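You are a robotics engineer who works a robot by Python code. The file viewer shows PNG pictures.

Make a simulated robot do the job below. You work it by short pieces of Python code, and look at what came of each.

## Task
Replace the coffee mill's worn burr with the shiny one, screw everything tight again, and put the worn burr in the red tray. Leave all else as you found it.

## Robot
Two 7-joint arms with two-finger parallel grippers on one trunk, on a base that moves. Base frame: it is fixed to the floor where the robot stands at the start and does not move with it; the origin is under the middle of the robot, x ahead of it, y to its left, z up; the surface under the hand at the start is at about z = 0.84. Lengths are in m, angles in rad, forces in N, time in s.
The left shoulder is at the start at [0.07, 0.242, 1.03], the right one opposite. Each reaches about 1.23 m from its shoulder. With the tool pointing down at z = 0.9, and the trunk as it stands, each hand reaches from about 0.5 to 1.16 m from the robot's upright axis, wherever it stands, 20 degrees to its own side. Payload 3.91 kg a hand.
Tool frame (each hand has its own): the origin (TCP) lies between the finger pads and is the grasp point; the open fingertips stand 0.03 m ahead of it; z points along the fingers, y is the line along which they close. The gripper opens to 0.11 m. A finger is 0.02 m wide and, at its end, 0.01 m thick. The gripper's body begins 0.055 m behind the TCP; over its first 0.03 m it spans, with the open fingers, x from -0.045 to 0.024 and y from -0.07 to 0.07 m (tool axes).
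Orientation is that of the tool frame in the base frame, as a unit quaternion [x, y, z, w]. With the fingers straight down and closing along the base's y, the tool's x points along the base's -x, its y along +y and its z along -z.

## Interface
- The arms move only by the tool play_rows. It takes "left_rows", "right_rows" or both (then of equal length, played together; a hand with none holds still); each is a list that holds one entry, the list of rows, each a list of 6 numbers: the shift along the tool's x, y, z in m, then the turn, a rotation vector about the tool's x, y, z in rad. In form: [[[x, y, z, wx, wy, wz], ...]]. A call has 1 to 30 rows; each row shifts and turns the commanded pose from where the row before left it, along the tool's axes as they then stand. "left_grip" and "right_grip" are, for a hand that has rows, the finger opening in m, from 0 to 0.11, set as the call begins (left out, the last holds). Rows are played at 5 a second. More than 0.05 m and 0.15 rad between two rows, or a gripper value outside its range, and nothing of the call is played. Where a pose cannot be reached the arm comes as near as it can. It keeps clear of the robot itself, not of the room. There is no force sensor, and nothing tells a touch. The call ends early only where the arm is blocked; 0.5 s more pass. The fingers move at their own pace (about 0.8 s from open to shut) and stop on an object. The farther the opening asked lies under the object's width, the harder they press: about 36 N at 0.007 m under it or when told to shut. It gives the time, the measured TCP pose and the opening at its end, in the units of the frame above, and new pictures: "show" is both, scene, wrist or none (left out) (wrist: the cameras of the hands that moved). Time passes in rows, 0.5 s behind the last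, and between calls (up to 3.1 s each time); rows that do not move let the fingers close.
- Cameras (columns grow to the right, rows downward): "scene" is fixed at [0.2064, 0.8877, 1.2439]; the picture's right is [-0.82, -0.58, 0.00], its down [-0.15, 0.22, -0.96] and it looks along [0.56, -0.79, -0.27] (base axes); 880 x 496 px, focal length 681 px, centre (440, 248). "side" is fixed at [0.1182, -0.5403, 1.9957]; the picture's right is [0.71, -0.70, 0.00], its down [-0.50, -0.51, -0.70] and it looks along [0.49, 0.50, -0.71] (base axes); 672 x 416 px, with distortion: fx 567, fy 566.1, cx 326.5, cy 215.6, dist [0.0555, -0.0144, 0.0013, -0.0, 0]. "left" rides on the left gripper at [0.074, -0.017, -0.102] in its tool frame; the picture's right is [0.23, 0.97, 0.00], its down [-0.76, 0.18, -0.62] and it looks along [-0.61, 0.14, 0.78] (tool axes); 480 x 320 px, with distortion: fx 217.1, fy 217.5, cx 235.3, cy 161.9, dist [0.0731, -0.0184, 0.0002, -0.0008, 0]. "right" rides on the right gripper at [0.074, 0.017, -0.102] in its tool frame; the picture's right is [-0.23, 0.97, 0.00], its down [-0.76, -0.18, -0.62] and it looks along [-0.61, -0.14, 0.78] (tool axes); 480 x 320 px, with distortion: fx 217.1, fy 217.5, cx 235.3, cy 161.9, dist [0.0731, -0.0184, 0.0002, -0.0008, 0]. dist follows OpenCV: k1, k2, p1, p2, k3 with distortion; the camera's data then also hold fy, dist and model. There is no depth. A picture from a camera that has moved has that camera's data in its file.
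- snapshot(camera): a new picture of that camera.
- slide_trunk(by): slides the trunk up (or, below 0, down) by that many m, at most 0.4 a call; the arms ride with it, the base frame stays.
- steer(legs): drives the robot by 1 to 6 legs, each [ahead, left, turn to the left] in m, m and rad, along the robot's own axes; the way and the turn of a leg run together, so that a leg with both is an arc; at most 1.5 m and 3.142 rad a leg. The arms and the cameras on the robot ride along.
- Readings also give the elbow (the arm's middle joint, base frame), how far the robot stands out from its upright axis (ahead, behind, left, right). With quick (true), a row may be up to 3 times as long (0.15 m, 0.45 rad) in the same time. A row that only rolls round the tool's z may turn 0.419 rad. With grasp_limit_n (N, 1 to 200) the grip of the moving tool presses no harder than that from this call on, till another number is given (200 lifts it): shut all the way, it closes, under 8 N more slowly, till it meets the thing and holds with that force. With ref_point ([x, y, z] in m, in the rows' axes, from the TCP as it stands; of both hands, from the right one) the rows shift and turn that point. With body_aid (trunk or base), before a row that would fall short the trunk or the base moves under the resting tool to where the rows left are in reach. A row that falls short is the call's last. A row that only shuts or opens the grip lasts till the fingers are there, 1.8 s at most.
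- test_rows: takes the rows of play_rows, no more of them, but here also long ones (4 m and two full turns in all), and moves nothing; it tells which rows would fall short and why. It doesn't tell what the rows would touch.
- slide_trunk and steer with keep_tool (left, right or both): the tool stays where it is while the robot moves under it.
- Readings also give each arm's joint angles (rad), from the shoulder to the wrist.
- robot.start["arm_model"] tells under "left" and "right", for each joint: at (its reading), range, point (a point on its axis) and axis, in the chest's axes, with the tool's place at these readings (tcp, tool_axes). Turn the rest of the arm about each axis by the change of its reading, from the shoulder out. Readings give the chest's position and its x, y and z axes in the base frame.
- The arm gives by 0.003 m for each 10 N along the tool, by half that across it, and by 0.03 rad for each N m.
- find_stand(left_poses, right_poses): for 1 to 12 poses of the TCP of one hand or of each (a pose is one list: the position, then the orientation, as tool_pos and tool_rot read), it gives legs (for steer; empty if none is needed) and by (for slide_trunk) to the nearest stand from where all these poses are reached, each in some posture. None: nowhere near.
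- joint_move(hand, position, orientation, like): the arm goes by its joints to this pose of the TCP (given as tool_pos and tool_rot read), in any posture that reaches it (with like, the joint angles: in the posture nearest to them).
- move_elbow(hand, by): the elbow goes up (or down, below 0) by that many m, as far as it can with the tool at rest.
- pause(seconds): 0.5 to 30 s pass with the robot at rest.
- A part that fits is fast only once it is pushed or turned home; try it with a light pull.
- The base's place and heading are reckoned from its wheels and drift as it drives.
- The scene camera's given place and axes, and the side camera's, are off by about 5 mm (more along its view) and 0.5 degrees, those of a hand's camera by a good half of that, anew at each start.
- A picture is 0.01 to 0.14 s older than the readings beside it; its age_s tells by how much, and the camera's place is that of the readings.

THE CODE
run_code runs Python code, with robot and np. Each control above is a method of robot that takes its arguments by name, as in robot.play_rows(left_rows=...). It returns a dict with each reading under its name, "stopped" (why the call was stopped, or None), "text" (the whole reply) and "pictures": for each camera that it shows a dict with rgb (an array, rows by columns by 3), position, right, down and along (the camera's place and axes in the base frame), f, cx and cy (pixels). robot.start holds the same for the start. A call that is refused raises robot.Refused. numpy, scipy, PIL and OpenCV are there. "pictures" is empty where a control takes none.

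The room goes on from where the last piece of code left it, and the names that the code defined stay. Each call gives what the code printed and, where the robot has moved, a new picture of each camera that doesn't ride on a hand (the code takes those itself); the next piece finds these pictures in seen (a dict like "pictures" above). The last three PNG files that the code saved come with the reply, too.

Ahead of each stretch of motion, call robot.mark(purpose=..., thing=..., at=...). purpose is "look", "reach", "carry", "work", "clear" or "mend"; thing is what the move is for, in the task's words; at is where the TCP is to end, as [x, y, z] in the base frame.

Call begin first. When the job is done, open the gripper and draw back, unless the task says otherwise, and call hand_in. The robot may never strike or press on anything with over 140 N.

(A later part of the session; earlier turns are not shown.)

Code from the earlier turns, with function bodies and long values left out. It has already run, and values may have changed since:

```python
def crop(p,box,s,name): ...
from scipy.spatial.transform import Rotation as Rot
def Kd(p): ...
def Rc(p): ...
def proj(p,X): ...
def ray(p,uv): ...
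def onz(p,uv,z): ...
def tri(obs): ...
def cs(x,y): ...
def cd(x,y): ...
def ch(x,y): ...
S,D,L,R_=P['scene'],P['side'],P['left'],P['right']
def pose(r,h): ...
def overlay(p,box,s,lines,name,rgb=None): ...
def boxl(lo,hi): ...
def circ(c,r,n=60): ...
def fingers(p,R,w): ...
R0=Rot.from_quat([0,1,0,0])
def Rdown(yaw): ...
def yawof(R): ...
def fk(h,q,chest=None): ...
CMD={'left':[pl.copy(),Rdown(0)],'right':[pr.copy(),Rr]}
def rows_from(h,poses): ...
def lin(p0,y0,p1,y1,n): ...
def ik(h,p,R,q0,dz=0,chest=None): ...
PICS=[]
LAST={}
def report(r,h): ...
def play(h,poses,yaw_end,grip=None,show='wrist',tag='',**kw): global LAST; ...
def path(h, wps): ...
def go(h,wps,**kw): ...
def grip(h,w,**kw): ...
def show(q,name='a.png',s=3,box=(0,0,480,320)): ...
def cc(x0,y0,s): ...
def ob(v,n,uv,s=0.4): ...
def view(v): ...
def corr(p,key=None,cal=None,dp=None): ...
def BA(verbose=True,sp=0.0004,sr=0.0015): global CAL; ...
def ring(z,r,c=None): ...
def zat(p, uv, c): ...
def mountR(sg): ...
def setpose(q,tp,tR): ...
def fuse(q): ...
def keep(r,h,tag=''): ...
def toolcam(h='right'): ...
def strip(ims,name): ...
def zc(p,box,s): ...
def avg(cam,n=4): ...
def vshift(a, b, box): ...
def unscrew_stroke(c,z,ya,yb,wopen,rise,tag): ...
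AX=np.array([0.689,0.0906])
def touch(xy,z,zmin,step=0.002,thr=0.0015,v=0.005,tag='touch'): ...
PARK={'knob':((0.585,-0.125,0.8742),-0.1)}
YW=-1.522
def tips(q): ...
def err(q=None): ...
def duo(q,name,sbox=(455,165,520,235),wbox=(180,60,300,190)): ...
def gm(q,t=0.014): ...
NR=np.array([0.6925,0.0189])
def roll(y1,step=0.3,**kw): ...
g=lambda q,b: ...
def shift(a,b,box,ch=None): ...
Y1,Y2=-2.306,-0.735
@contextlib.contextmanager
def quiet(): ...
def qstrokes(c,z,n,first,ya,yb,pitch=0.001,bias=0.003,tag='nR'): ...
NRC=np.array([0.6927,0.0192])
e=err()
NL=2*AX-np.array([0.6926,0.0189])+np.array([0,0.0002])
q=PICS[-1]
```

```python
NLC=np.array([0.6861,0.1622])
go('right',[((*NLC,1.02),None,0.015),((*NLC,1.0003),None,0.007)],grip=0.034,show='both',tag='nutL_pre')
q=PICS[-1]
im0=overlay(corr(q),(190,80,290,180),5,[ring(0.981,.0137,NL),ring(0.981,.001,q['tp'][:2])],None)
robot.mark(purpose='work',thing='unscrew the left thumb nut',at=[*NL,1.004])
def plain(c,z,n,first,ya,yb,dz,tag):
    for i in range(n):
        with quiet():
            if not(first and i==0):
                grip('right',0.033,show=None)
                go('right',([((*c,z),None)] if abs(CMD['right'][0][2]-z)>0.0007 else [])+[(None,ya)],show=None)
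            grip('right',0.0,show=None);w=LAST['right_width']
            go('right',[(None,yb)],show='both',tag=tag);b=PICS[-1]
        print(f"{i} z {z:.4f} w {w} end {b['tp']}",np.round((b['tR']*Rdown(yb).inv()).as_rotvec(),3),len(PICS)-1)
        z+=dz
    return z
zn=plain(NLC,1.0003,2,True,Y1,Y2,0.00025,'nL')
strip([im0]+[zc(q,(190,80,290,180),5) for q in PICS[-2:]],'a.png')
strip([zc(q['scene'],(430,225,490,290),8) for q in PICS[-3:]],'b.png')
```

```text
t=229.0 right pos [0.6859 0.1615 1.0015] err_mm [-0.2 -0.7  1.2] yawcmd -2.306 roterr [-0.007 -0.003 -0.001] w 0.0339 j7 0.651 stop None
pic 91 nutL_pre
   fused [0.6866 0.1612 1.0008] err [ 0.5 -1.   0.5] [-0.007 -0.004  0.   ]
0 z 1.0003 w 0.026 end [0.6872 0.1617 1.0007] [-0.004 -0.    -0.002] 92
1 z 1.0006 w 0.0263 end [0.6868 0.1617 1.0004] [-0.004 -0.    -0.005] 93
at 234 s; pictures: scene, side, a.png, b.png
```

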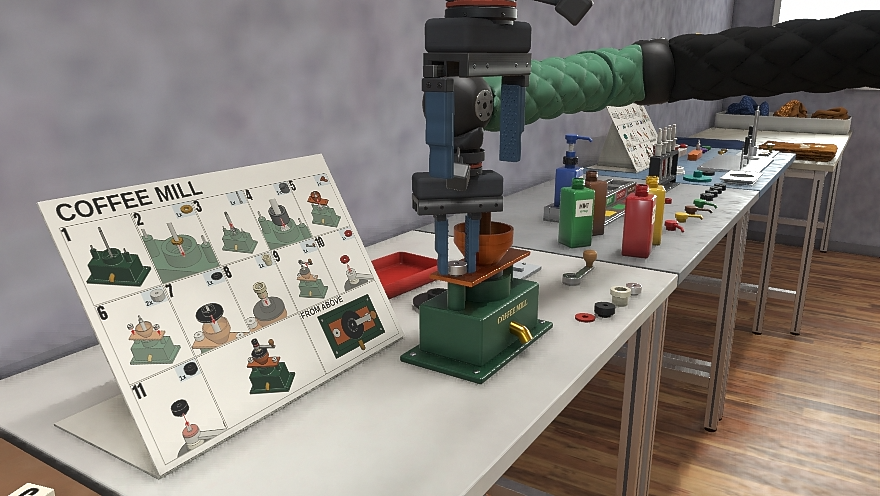

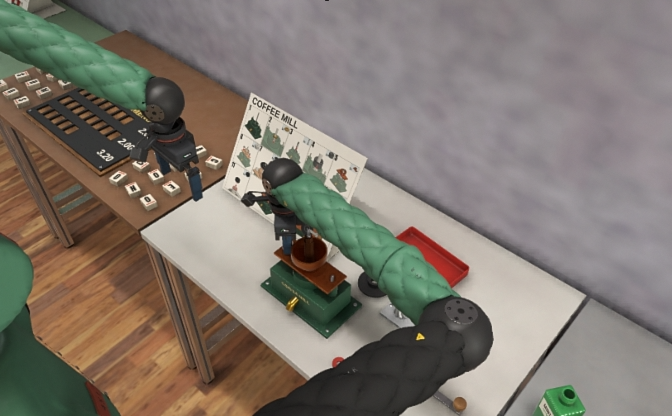

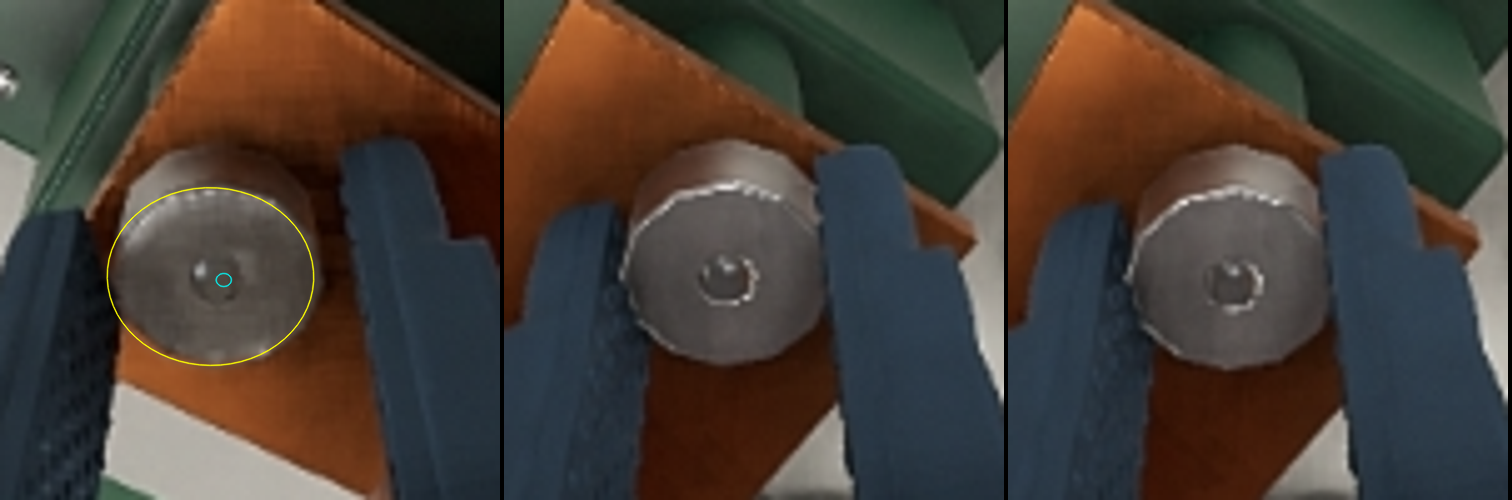

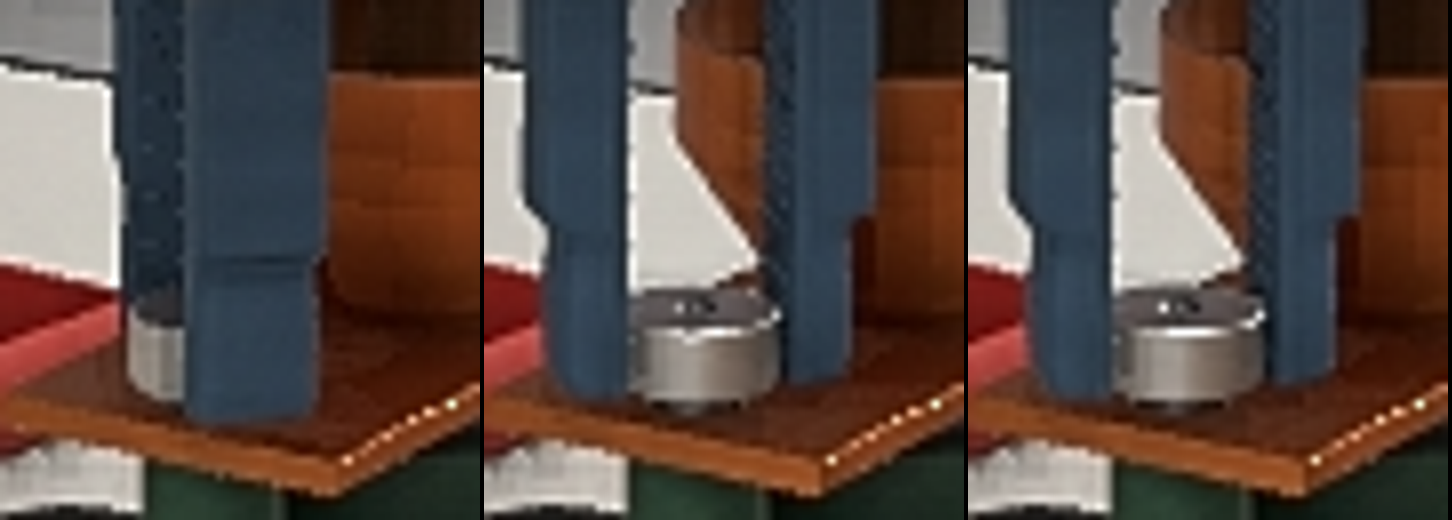

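```python
zn=plain(NLC,zn,13,False,Y1,Y2,0.00023,'nL')
zn=qstrokes(NLC,zn,3,False,Y1,Y2,tag='nL')
strip([zc(q,(190,80,290,180),5) for q in [PICS[92],PICS[-2],PICS[-1]]],'a.png')
strip([zc(q['scene'],(430,225,490,290),8) for q in [PICS[92],PICS[106],PICS[-1]]],'b.png')
```

```text
0 z 1.0008 w 0.0265 end [0.6861 0.1617 1.0013] [-0.003 -0.002  0.002] 94
1 z 1.0010 w 0.0261 end [0.6859 0.1615 1.0014] [ 0.006  0.    -0.002] 95
2 z 1.0013 w 0.0261 end [0.6859 0.1627 1.0021] [ 0.001 -0.003 -0.003] 96
3 z 1.0015 w 0.0262 end [0.6859 0.1625 1.0003] [ 0.003 -0.004  0.003] 97
4 z 1.0017 w 0.0259 end [0.6867 0.1616 1.0007] [-0.001 -0.001 -0.006] 98
5 z 1.0019 w 0.0263 end [0.6863 0.1612 1.0024] [-0.    -0.002 -0.003] 99
6 z 1.0022 w 0.0262 end [0.6863 0.162  1.0021] [-0.002 -0.001 -0.005] 100
7 z 1.0024 w 0.0263 end [0.6865 0.1622 1.0024] [-0.004 -0.003 -0.004] 101
8 z 1.0026 w 0.0263 end [0.6862 0.1618 1.0022] [-0.    -0.001  0.   ] 102
9 z 1.0029 w 0.0263 end [0.6863 0.1627 1.0029] [ 0.004 -0.001 -0.01 ] 103
10 z 1.0031 w 0.0263 end [0.6867 0.1621 1.0031] [ 0.    -0.003 -0.002] 104
11 z 1.0033 w 0.0261 end [0.686  0.1613 1.0024] [-0.001  0.001 -0.001] 105
12 z 1.0036 w 0.0264 end [0.6849 0.1623 1.0025] [-0.002 -0.005 -0.002] 106
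0 z 1.0038 w 0.0261 closed [0.6857 0.1615 1.0037] end [0.6868 0.1612 1.0033] rise -0.4 lag -3.5 [-0.003 -0.002 -0.004] 108
1 z 1.0040 w 0.0263 closed [0.6858 0.1625 1.0051] end [0.6868 0.1624 1.0071] rise 2.0 lag 0.1 [-0.002 -0.002  0.   ] 110
2 z 1.0043 w 0.0259 closed [0.6852 0.163  1.0048] end [0.6868 0.1622 1.0059] rise 1.1 lag -1.4 [-0.003 -0.001 -0.004] 112
at 299 s; pictures: scene, side, a.png, b.png
```

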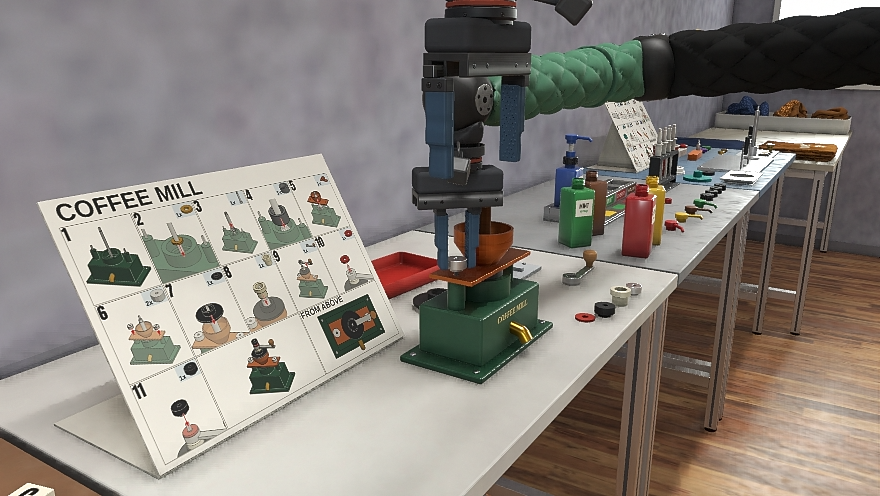

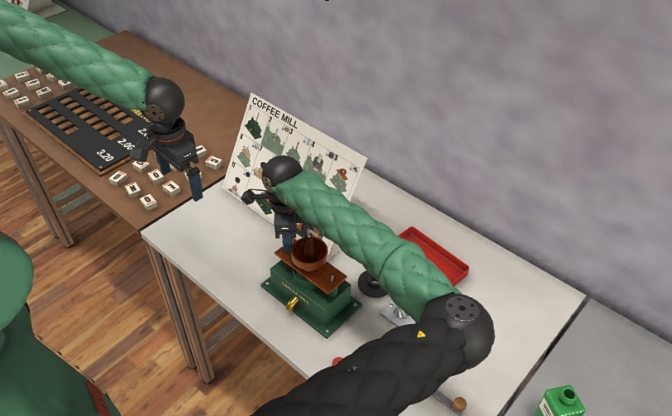

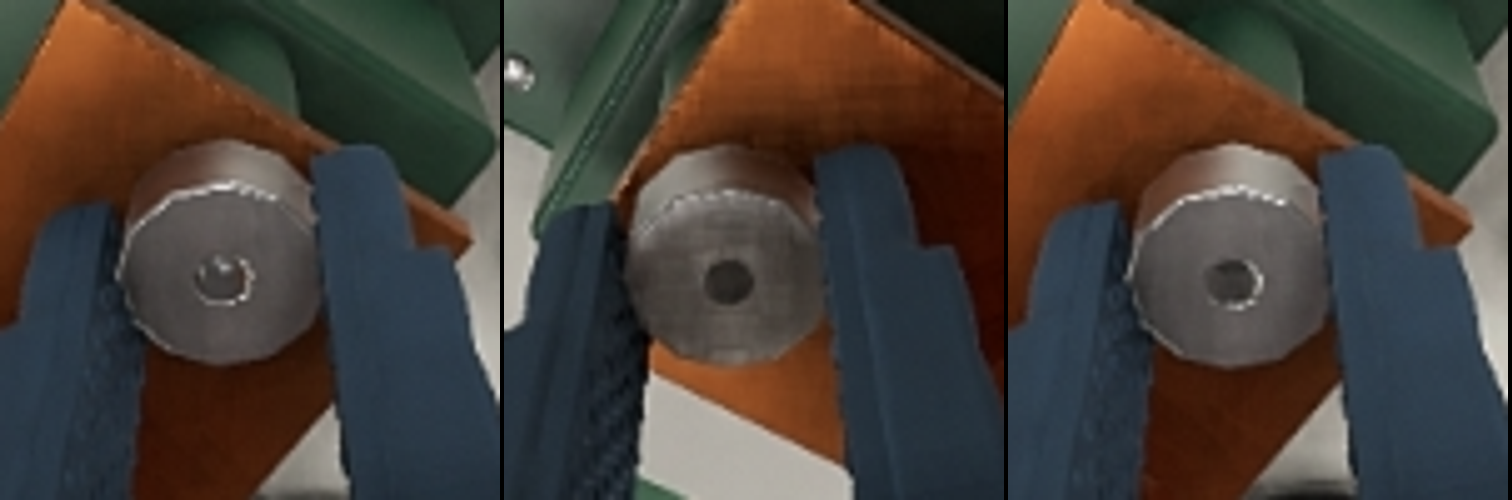

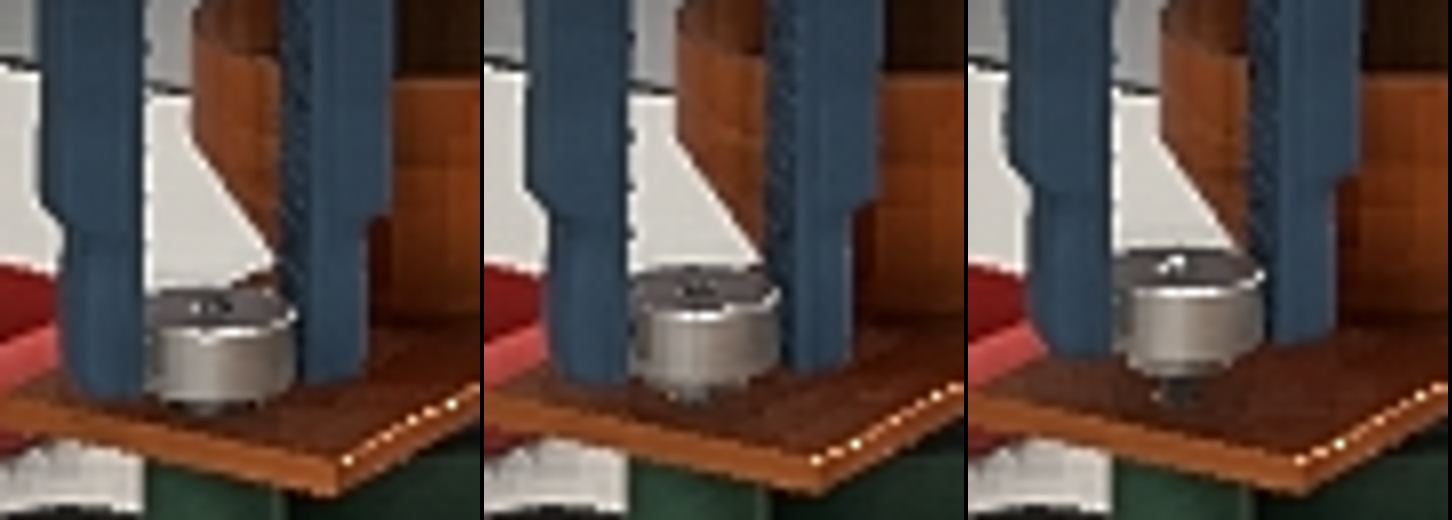

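```python
robot.mark(purpose='carry',thing='left thumb nut, to the table',at=[0.575,0.01,0.876])
go('right',[((*NLC,1.026),None,0.006),((*NLC,1.05),None,0.02),((0.64,0.155,1.08),None,0.028),((0.59,0.10,1.07),None,0.03),((0.575,0.02,0.98),None),((0.575,0.01,0.93),None,0.025),((0.575,0.01,0.892),None,0.014)],show='both',tag='nutL_hover')
assert LAST['right_width']>0.024
go('right',[((0.575,0.01,0.8738),None,0.004)],show='both',tag='nutL_down')
duo(PICS[-1],'a.png',(545,290,615,360))
```

```text
t=303.4 right pos [0.5742 0.009  0.8917] err_mm [-0.8 -1.  -0.3] yawcmd -0.735 roterr [-0.005 -0.002 -0.008] w 0.0259 j7 -0.805 stop None
pic 113 nutL_hover
   fused [0.5747 0.0097 0.8919] err [-0.3 -0.3 -0.1] [-0.004 -0.002 -0.007]
t=304.8 right pos [0.5744 0.0088 0.8753] err_mm [-0.6 -1.2  1.5] yawcmd -0.735 roterr [-0.003 -0.003 -0.008] w 0.0259 j7 -0.808 stop None
pic 114 nutL_down
   fused [0.5748 0.0094 0.8752] err [-0.2 -0.6  1.4] [-0.004 -0.002 -0.007]
at 305 s; pictures: scene, side, a.png
```

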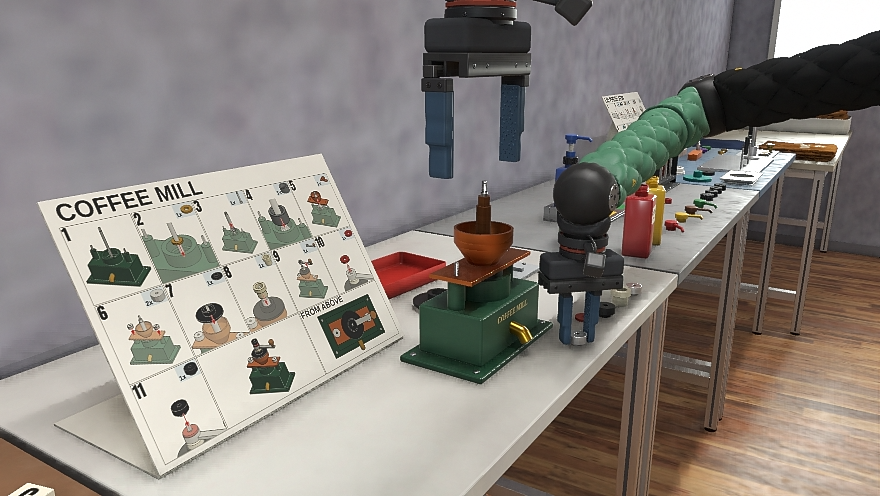

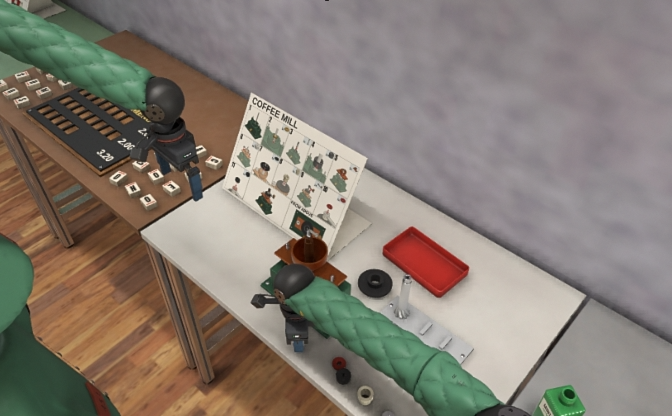

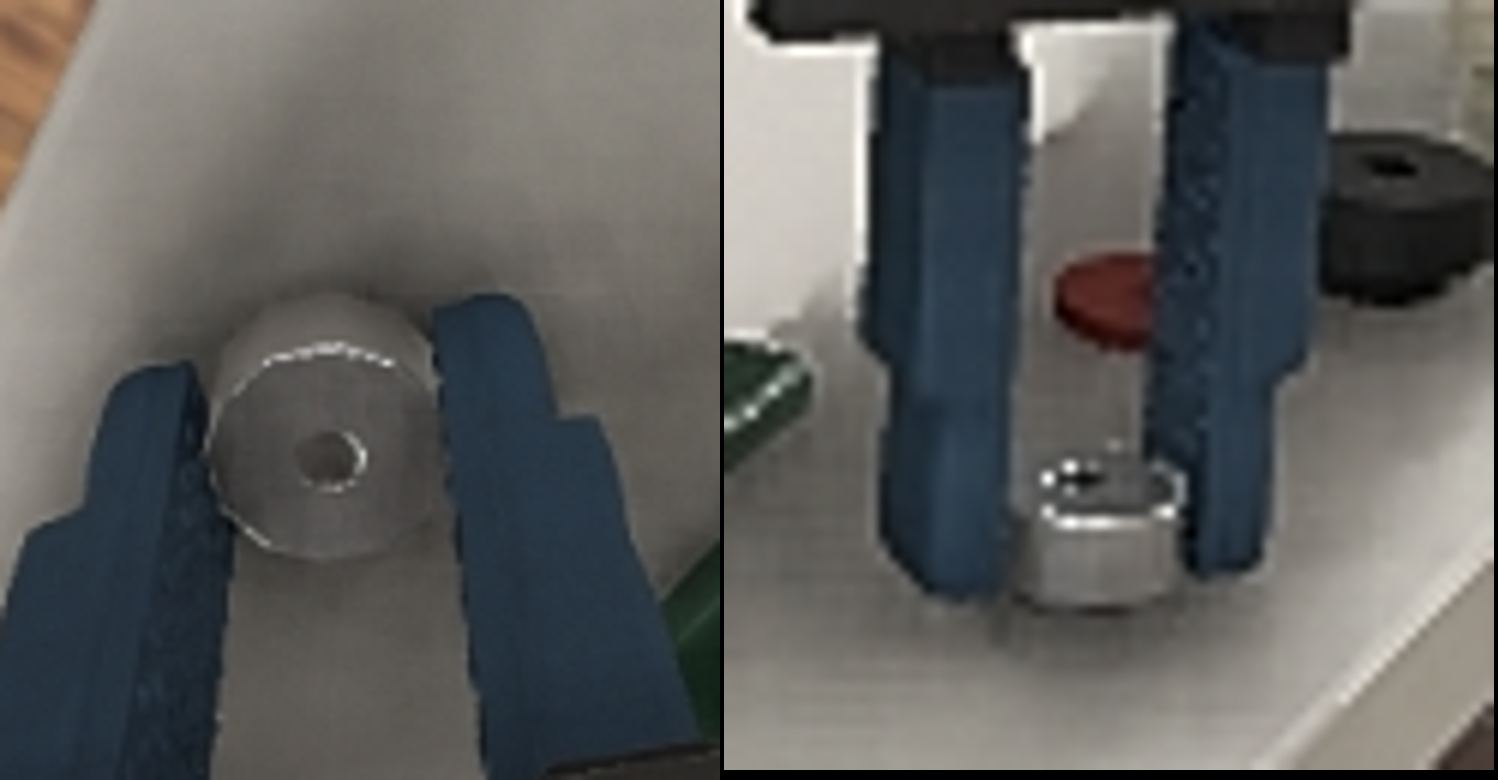

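```python
robot.mark(purpose='clear',thing='left thumb nut',at=[0.575,0.01,0.91])
grip('right',0.038,show='both',tag='nutL_released')
PARK['nutL']=((0.5748,0.0094,0.8752),Y2)
robot.mark(purpose='reach',thing='copper hopper',at=[*AX,1.032])
go('right',[((0.575,0.01,0.905),None,0.016),((0.58,0.015,1.0),-0.95),((0.61,0.03,1.11),-1.3)],show=None)
go('right',[((0.66,0.07,1.135),YW,0.03),((*AX,1.125),None,0.02),((*AX,1.07),None,0.016)],grip=0.1,show='both',tag='hop_above')
q=PICS[-1]
overlay(corr(q),(120,0,360,200),5,[ring(1.0145,.041),ring(0.981,.003,NL),ring(0.981,.003,NR),ring(1.081,.003)],'a.png')
go('right',[((*AX,1.0325),None,0.008)],show='both',tag='hop_pre')
duo(PICS[-1],'b.png',(435,160,535,270),(130,20,350,200))
```

```text
t=305.6 right pos [0.5742 0.0099 0.874 ] err_mm [-0.8 -0.1  0.2] yawcmd -0.735 roterr [-0.004 -0.     0.   ] w 0.0381 j7 -0.817 stop None
pic 115 nutL_released
   fused [0.5747 0.0099 0.8744] err [-0.3 -0.1  0.6] [-0.005 -0.001  0.001]
t=307.9 right pos [0.6115 0.0296 1.1101] err_mm [ 1.5 -0.4  0.1] yawcmd -1.300 roterr [-0.006  0.002 -0.005] w 0.0381 j7 -0.269 stop None
t=310.0 right pos [0.6866 0.0918 1.0691] err_mm [-2.4  1.2 -0.9] yawcmd -1.522 roterr [-0.006 -0.     0.002] w 0.0997 j7 -0.155 stop None
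pic 116 hop_above
   fused [0.6868 0.0914 1.0695] err [-2.2  0.8 -0.5] [-0.005  0.     0.002]
t=311.5 right pos [0.688  0.0903 1.0333] err_mm [-1.  -0.3  0.8] yawcmd -1.522 roterr [-0.006 -0.     0.002] w 0.0997 j7 -0.161 stop None
pic 117 hop_pre
   fused [0.6884 0.0897 1.0334] err [-0.6 -0.9  0.9] [-0.005  0.001  0.001]
at 311 s; pictures: scene, side, a.png
```

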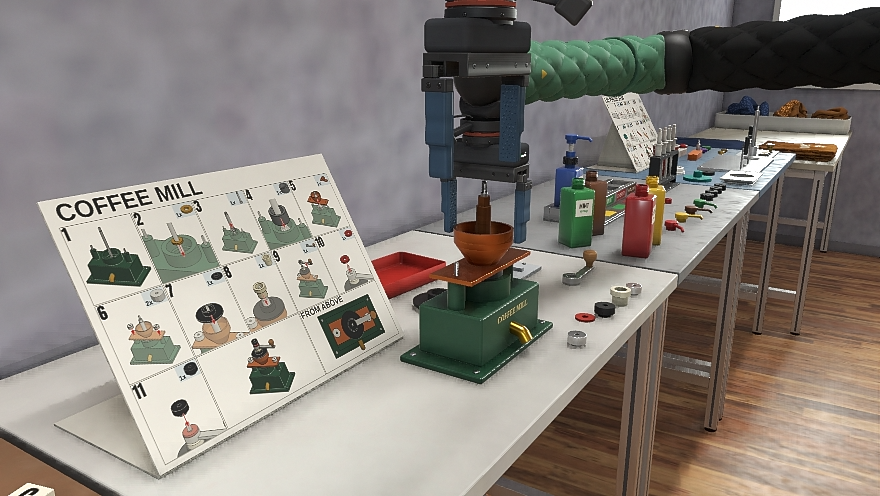

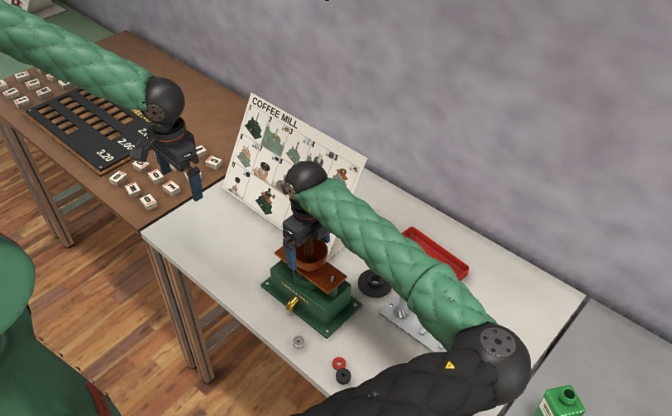

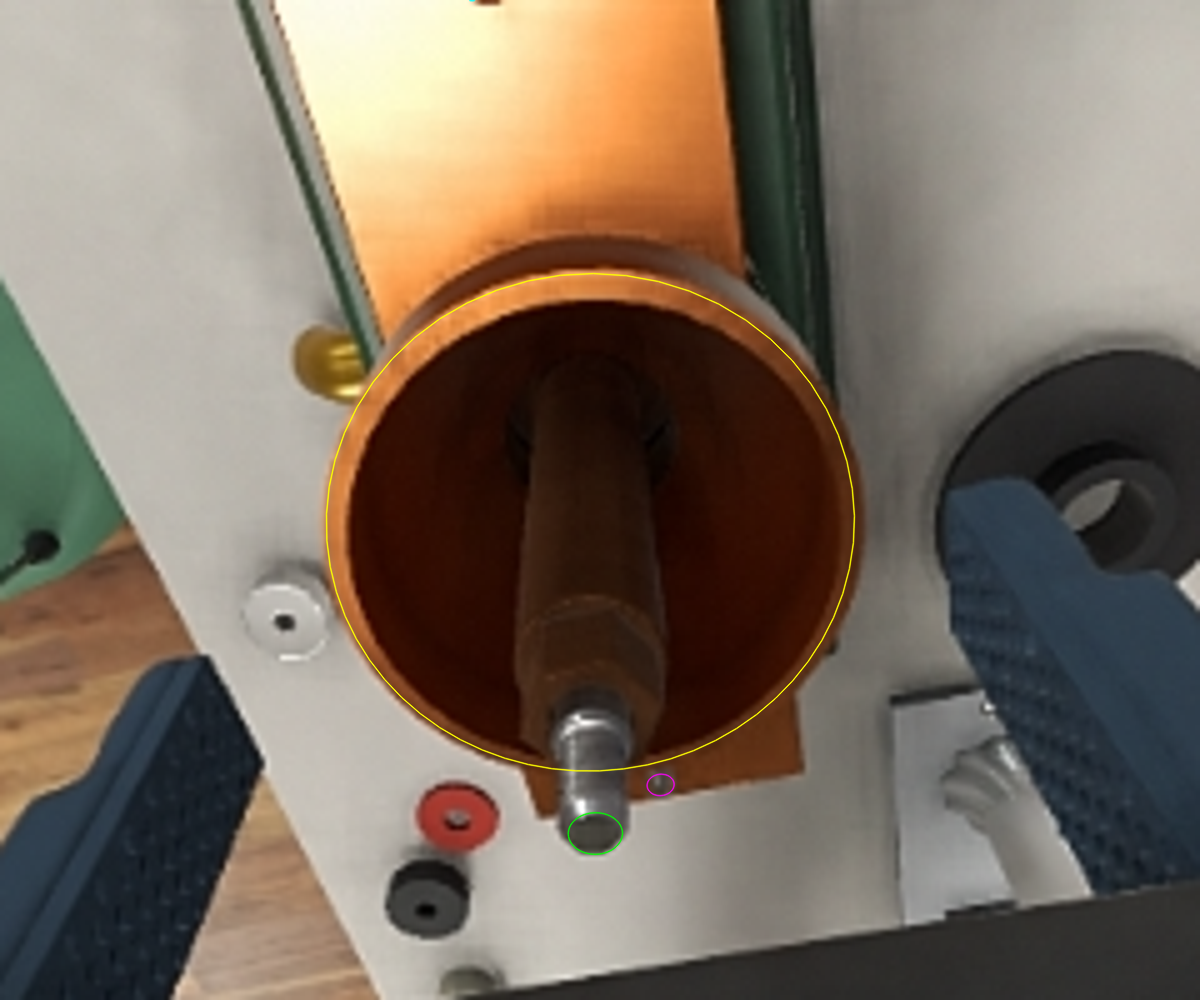

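```python
def duo(q,name,sbox=(455,165,520,235),wbox=(180,60,300,190)):
    s1=780/(wbox[3]-wbox[1]);s2=780/(sbox[3]-sbox[1]);k=min(1,1600/((wbox[2]-wbox[0])*s1+(sbox[2]-sbox[0])*s2))
    strip([zc(q,wbox,s1*k),zc(q['scene'],sbox,s2*k)],name)
grip('right',0.0,grasp_limit_n=200,show='both',tag='hop_grip')
robot.mark(purpose='carry',thing='copper hopper, to the table',at=[0.70,-0.135,0.916])
go('right',[((*AX,1.06),None,0.005)],show='both',tag='hop_lift')
duo(PICS[-2],'a.png',(430,170,540,300),(130,20,350,200));duo(PICS[-1],'b.png',(430,170,540,300),(130,20,350,200))
```

```text
t=312.5 right pos [0.6878 0.0906 1.0328] err_mm [-1.2  0.   0.3] yawcmd -1.522 roterr [-0.006 -0.     0.004] w 0.0844 j7 -0.162 stop None
pic 118 hop_grip
   fused [0.6877 0.0902 1.0329] err [-1.3 -0.4  0.4] [-0.005 -0.     0.003]
t=314.1 right pos [0.6878 0.0901 1.0611] err_mm [-1.2 -0.5  1.1] yawcmd -1.522 roterr [-0.006 -0.     0.002] w 0.0844 j7 -0.157 stop None
pic 119 hop_lift
   fused [0.6885 0.0902 1.0611] err [-0.5 -0.4  1.1] [-0.005  0.     0.001]
at 314 s; pictures: scene, side, a.png, b.png
```

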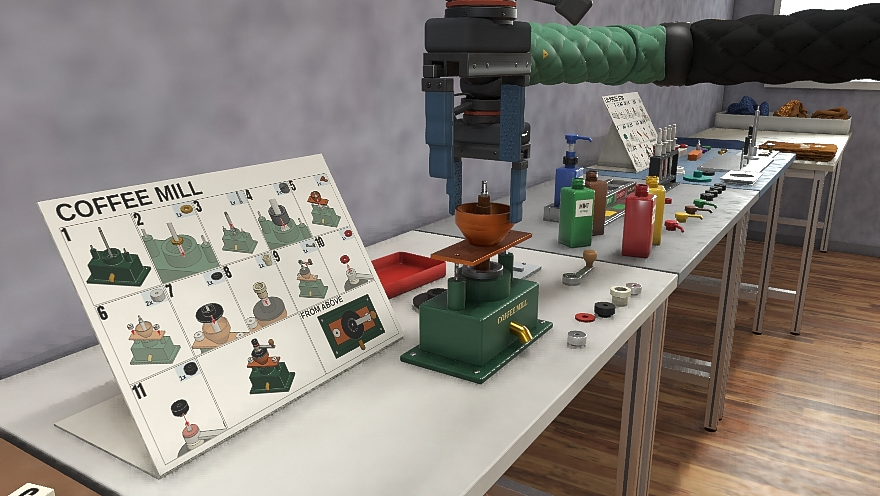

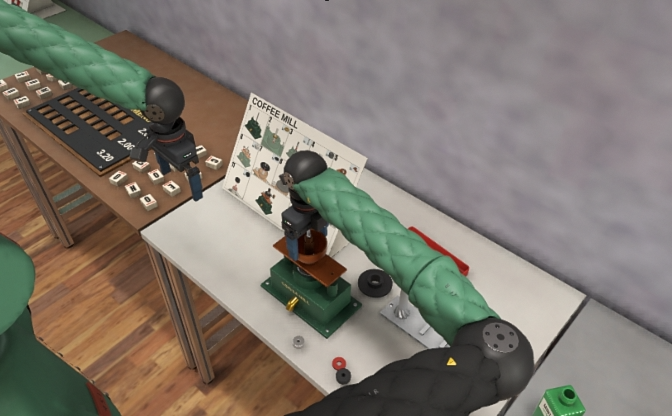

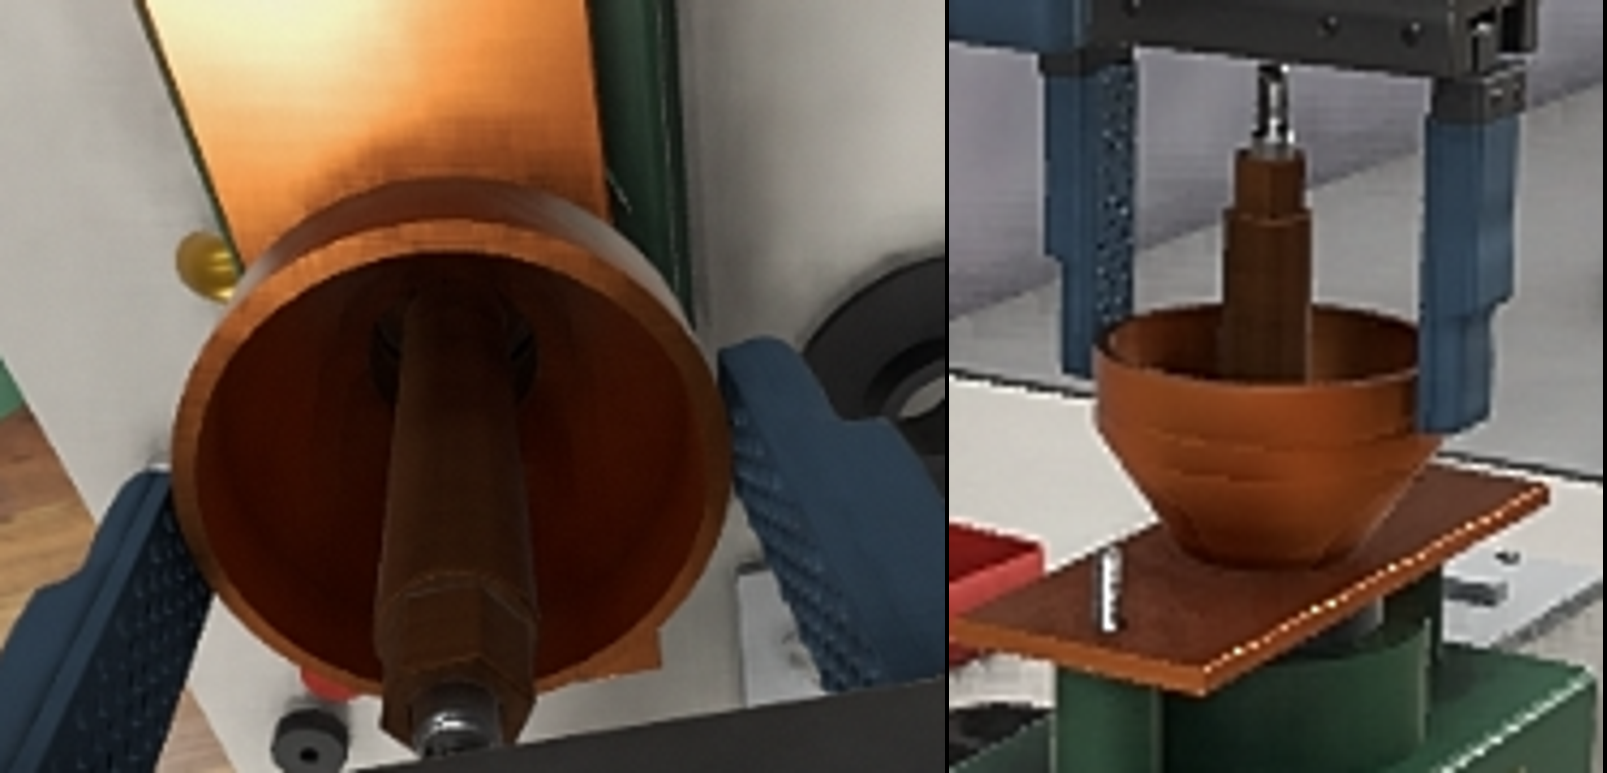

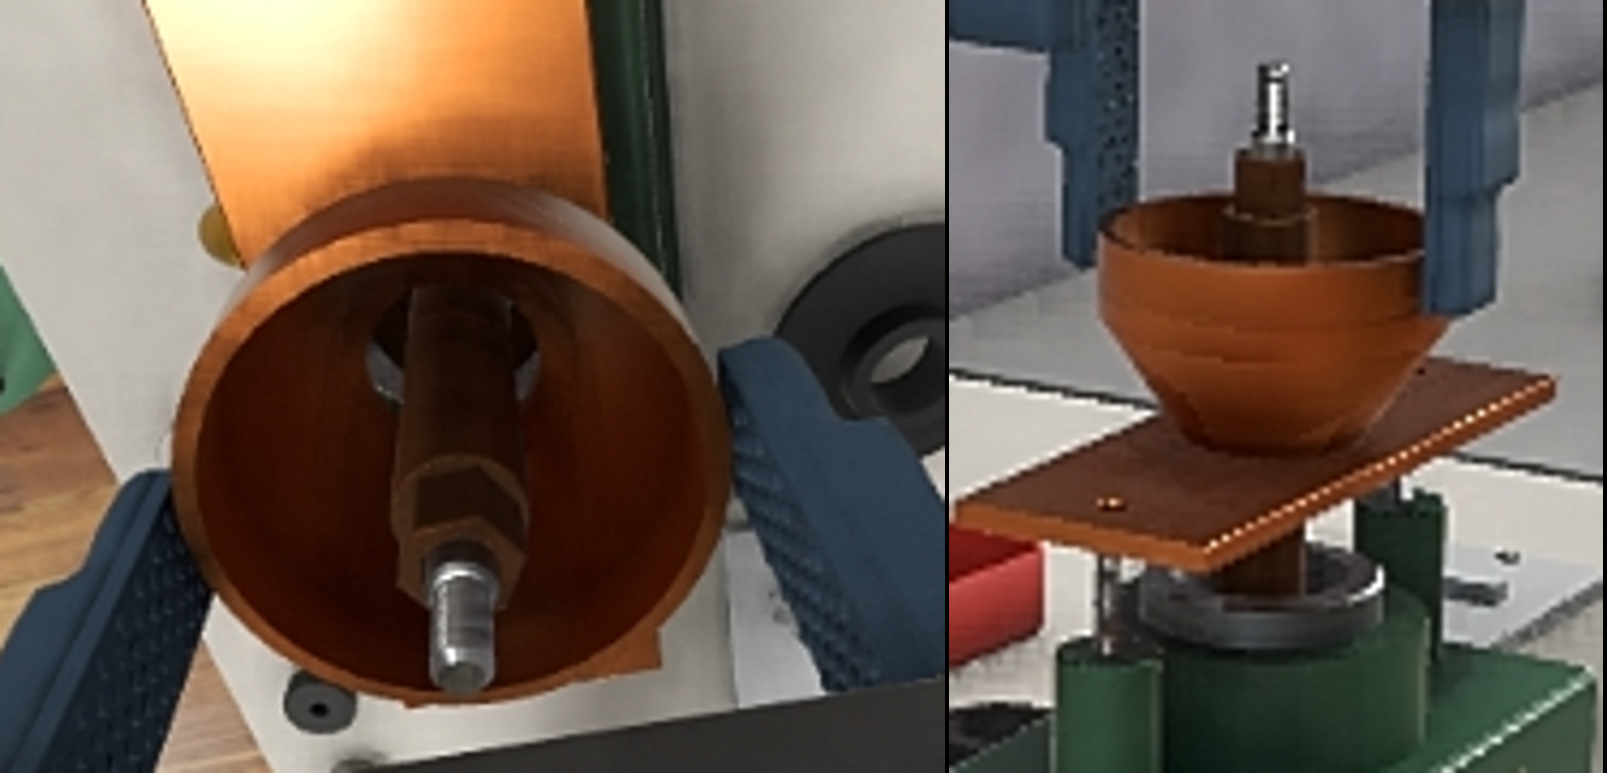

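```python
go('right',[((*AX,1.10),None,0.012),((*AX,1.18),None,0.02),((0.695,-0.03,1.18),None,0.03),((0.70,-0.11,1.13),None,0.032),((0.70,-0.127,1.05),None,0.03),((0.70,-0.127,0.932),None,0.022)],show='both',tag='hop_hover')
assert LAST['right_width']>0.08
show(PICS[-1],'b.png')
go('right',[((0.70,-0.127,0.914),None,0.004)],show='both',tag='hop_down')
duo(PICS[-1],'a.png',(490,220,600,320),(130,20,350,200))
crop(avg('scene'),(430,170,540,300),8,'c.png')
```

```text
t=319.4 right pos [ 0.6985 -0.1292  0.9331] err_mm [-1.5 -2.2  1.1] yawcmd -1.522 roterr [-0.006 -0.     0.002] w 0.0844 j7 -0.4 stop None
pic 120 hop_hover
   fused [ 0.6986 -0.1285  0.9338] err [-1.4 -1.5  1.8] [-0.006  0.001  0.002]
t=320.8 right pos [ 0.6991 -0.1265  0.9147] err_mm [-0.9  0.5  0.7] yawcmd -1.522 roterr [-0.006 -0.     0.002] w 0.0844 j7 -0.403 stop None
pic 121 hop_down
   fused [ 0.6998 -0.1272  0.9152] err [-0.2 -0.2  1.2] [-0.005 -0.     0.003]
at 321 s; pictures: scene, side, b.png, a.png, c.png
```

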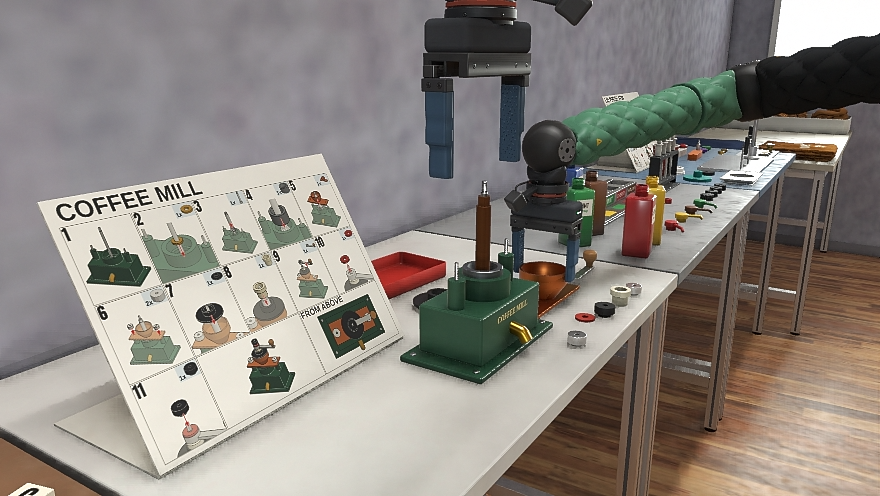

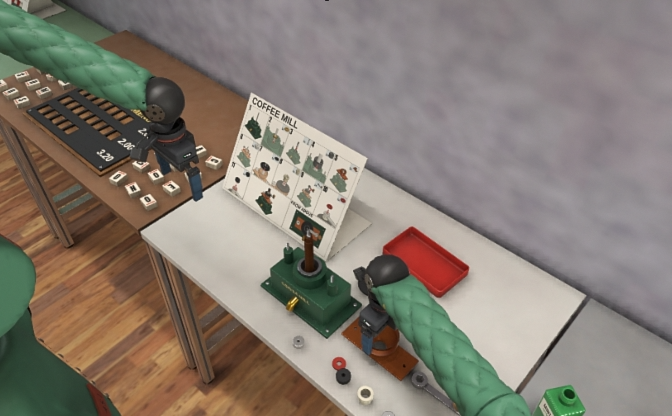

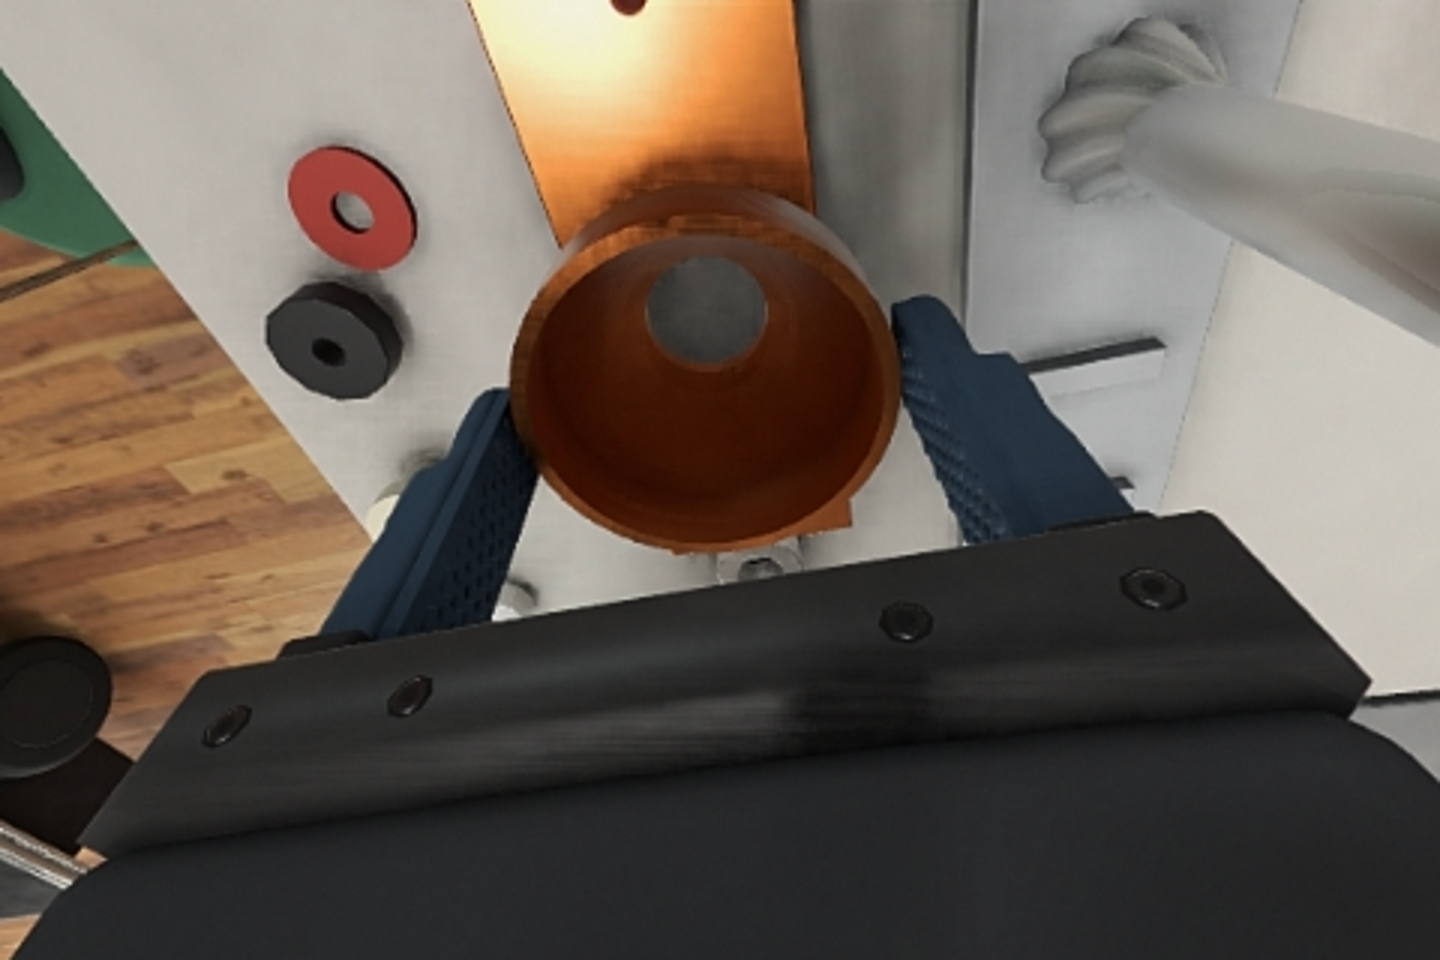

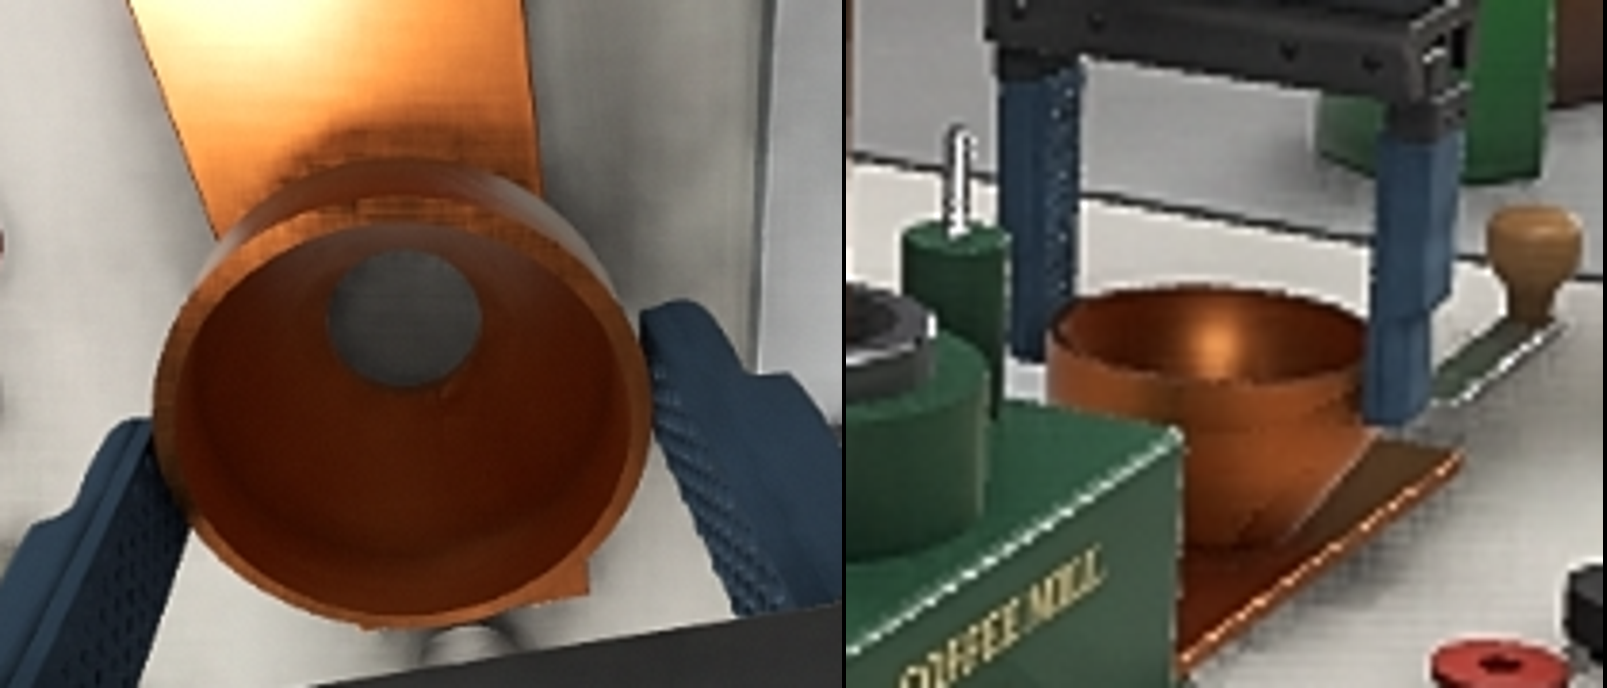

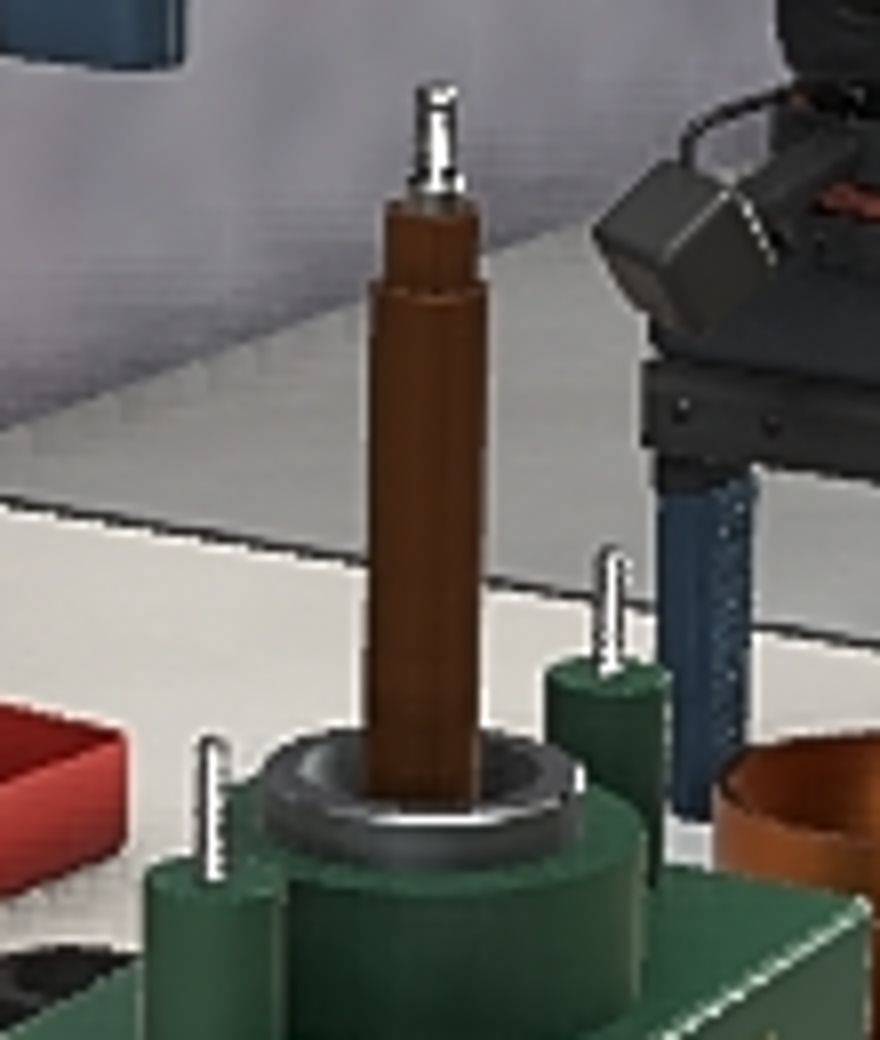

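```python
go('right',[((0.70,-0.127,0.9128),None)],show='both',tag='hop_down2')
robot.mark(purpose='clear',thing='copper hopper',at=[0.70,-0.127,0.98])
grip('right',0.1,show='both',tag='hop_released')
PARK['hop']=((0.6995,-0.127,0.915),YW)
sa=avg('scene',6);Sc=corr(S)
overlay(Sc,(440,235,525,315),13,[ring(0.957,.0275),ring(0.948,.0275),ring(0.948,.038),ring(0.957,.012,NL),ring(0.957,.012,NR),ring(0.920,.038)],'a.png',sa['rgb'])
duo(PICS[-1],'b.png',(490,220,600,320),(130,20,350,200))
pL,RL=pose(LAST,'left');print(pL,RL.as_quat(),CMD['left'][0],CMD['left'][1].as_quat())
MA=0.049
def Rside(s,az=MA):
    # s=0 pointing down, s=1 level along az with the camera on top
    return Rot.from_euler('z',az*s)*Rot.from_euler('y',-np.pi/2*s)*Rot.from_euler('z',-np.pi*s)*R0
print(Rside(1).as_matrix())
def lpath(p0,p1,n): return [(np.array(p0)+(np.array(p1)-p0)*k/n,Rside(k/n)) for k in range(1,n+1)]
pre=np.array([0.60,0.086,0.99])
ps=lpath(CMD['left'][0],pre,25)+[(np.array([0.671,0.09,0.959]),Rside(1)),(np.array([0.671,0.09,1.14]),Rside(1)),(np.array([0.60,0.25,1.14]),Rside(1))]
print(robot.test_rows(left_rows=[rows_from('left',ps)])['text'])
q=np.array(LAST['left_joint angles'])
for i,(p,R) in enumerate(ps):
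    q=ik('left',p,R,q,chest=LAST)
    if i%4==0 or i>23: print(i,q.round(2),fk('left',q,LAST)[2][3].round(2))
```

```text
t=321.3 right pos [ 0.6996 -0.1281  0.9148] err_mm [-0.4 -1.1  2. ] yawcmd -1.522 roterr [-0.006 -0.     0.002] w 0.0844 j7 -0.403 stop None
pic 122 hop_down2
   fused [ 0.6992 -0.1274  0.9142] err [-0.8 -0.4  1.4] [-0.005  0.     0.001]
t=321.9 right pos [ 0.6988 -0.1282  0.9134] err_mm [-1.2 -1.2  0.6] yawcmd -1.522 roterr [-0.006 -0.     0.002] w 0.0992 j7 -0.405 stop None
pic 123 hop_released
   fused [ 0.699  -0.1272  0.9137] err [-1.  -0.2  0.9] [-0.005  0.     0.001]
[0.5441 0.3405 1.1762] [ 0.     1.    -0.001 -0.001] [0.5446 0.3404 1.1767] [ 0.     1.     0.    -0.001]
[[ 0.      0.049   0.9988]
 [ 0.     -0.9988  0.049 ]
 [ 1.      0.     -0.    ]]
left hand would fall short: row 9, 10, 11, 12, 13, 14, 15, 16, 17, 18, 19, 20, 21, 22, 23, 24, 25, 26, 27, 28 (row 9: joint 4 at its end (1 is at the shoulder); short by 0.004 m and 0.052 rad; the last pose is in reach with the trunk moved by 0.1 m; with body_aid the robot looks for a place from which the rows are in reach)
0 [-0.38  2.24  0.33  2.34  1.91 -1.03  0.81] [0.23 0.66 1.59]
4 [-0.46  2.29  0.37  2.44  1.5  -0.86  0.69] [0.27 0.64 1.59]
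8 [-0.6   2.38  0.41  2.52  0.97 -0.86  0.7 ] [0.33 0.61 1.59]
12 [-0.76  2.54  0.44  2.56  0.51 -1.07  0.65] [0.41 0.53 1.59]
16 [-0.9   2.82  0.4   2.55  0.28 -1.38  0.52] [0.5  0.4  1.57]
20 [-1.02  3.15  0.33  2.47  0.28 -1.7   0.32] [0.55 0.23 1.53]
24 [-1.12  3.43  0.26  2.34  0.45 -1.93  0.05] [0.55 0.08 1.47]
25 [-1.16  3.42  0.19  2.19  0.39 -1.8   0.02] [0.56 0.09 1.45]
26 [-0.75  3.35  0.3   2.37  0.41 -1.6  -0.05] [0.46 0.12 1.64]
27 [-0.79  3.23 -0.03  2.57  0.09 -1.78  0.1 ] [0.48 0.2  1.63]
at 322 s; pictures: scene, side, a.png, b.png
```

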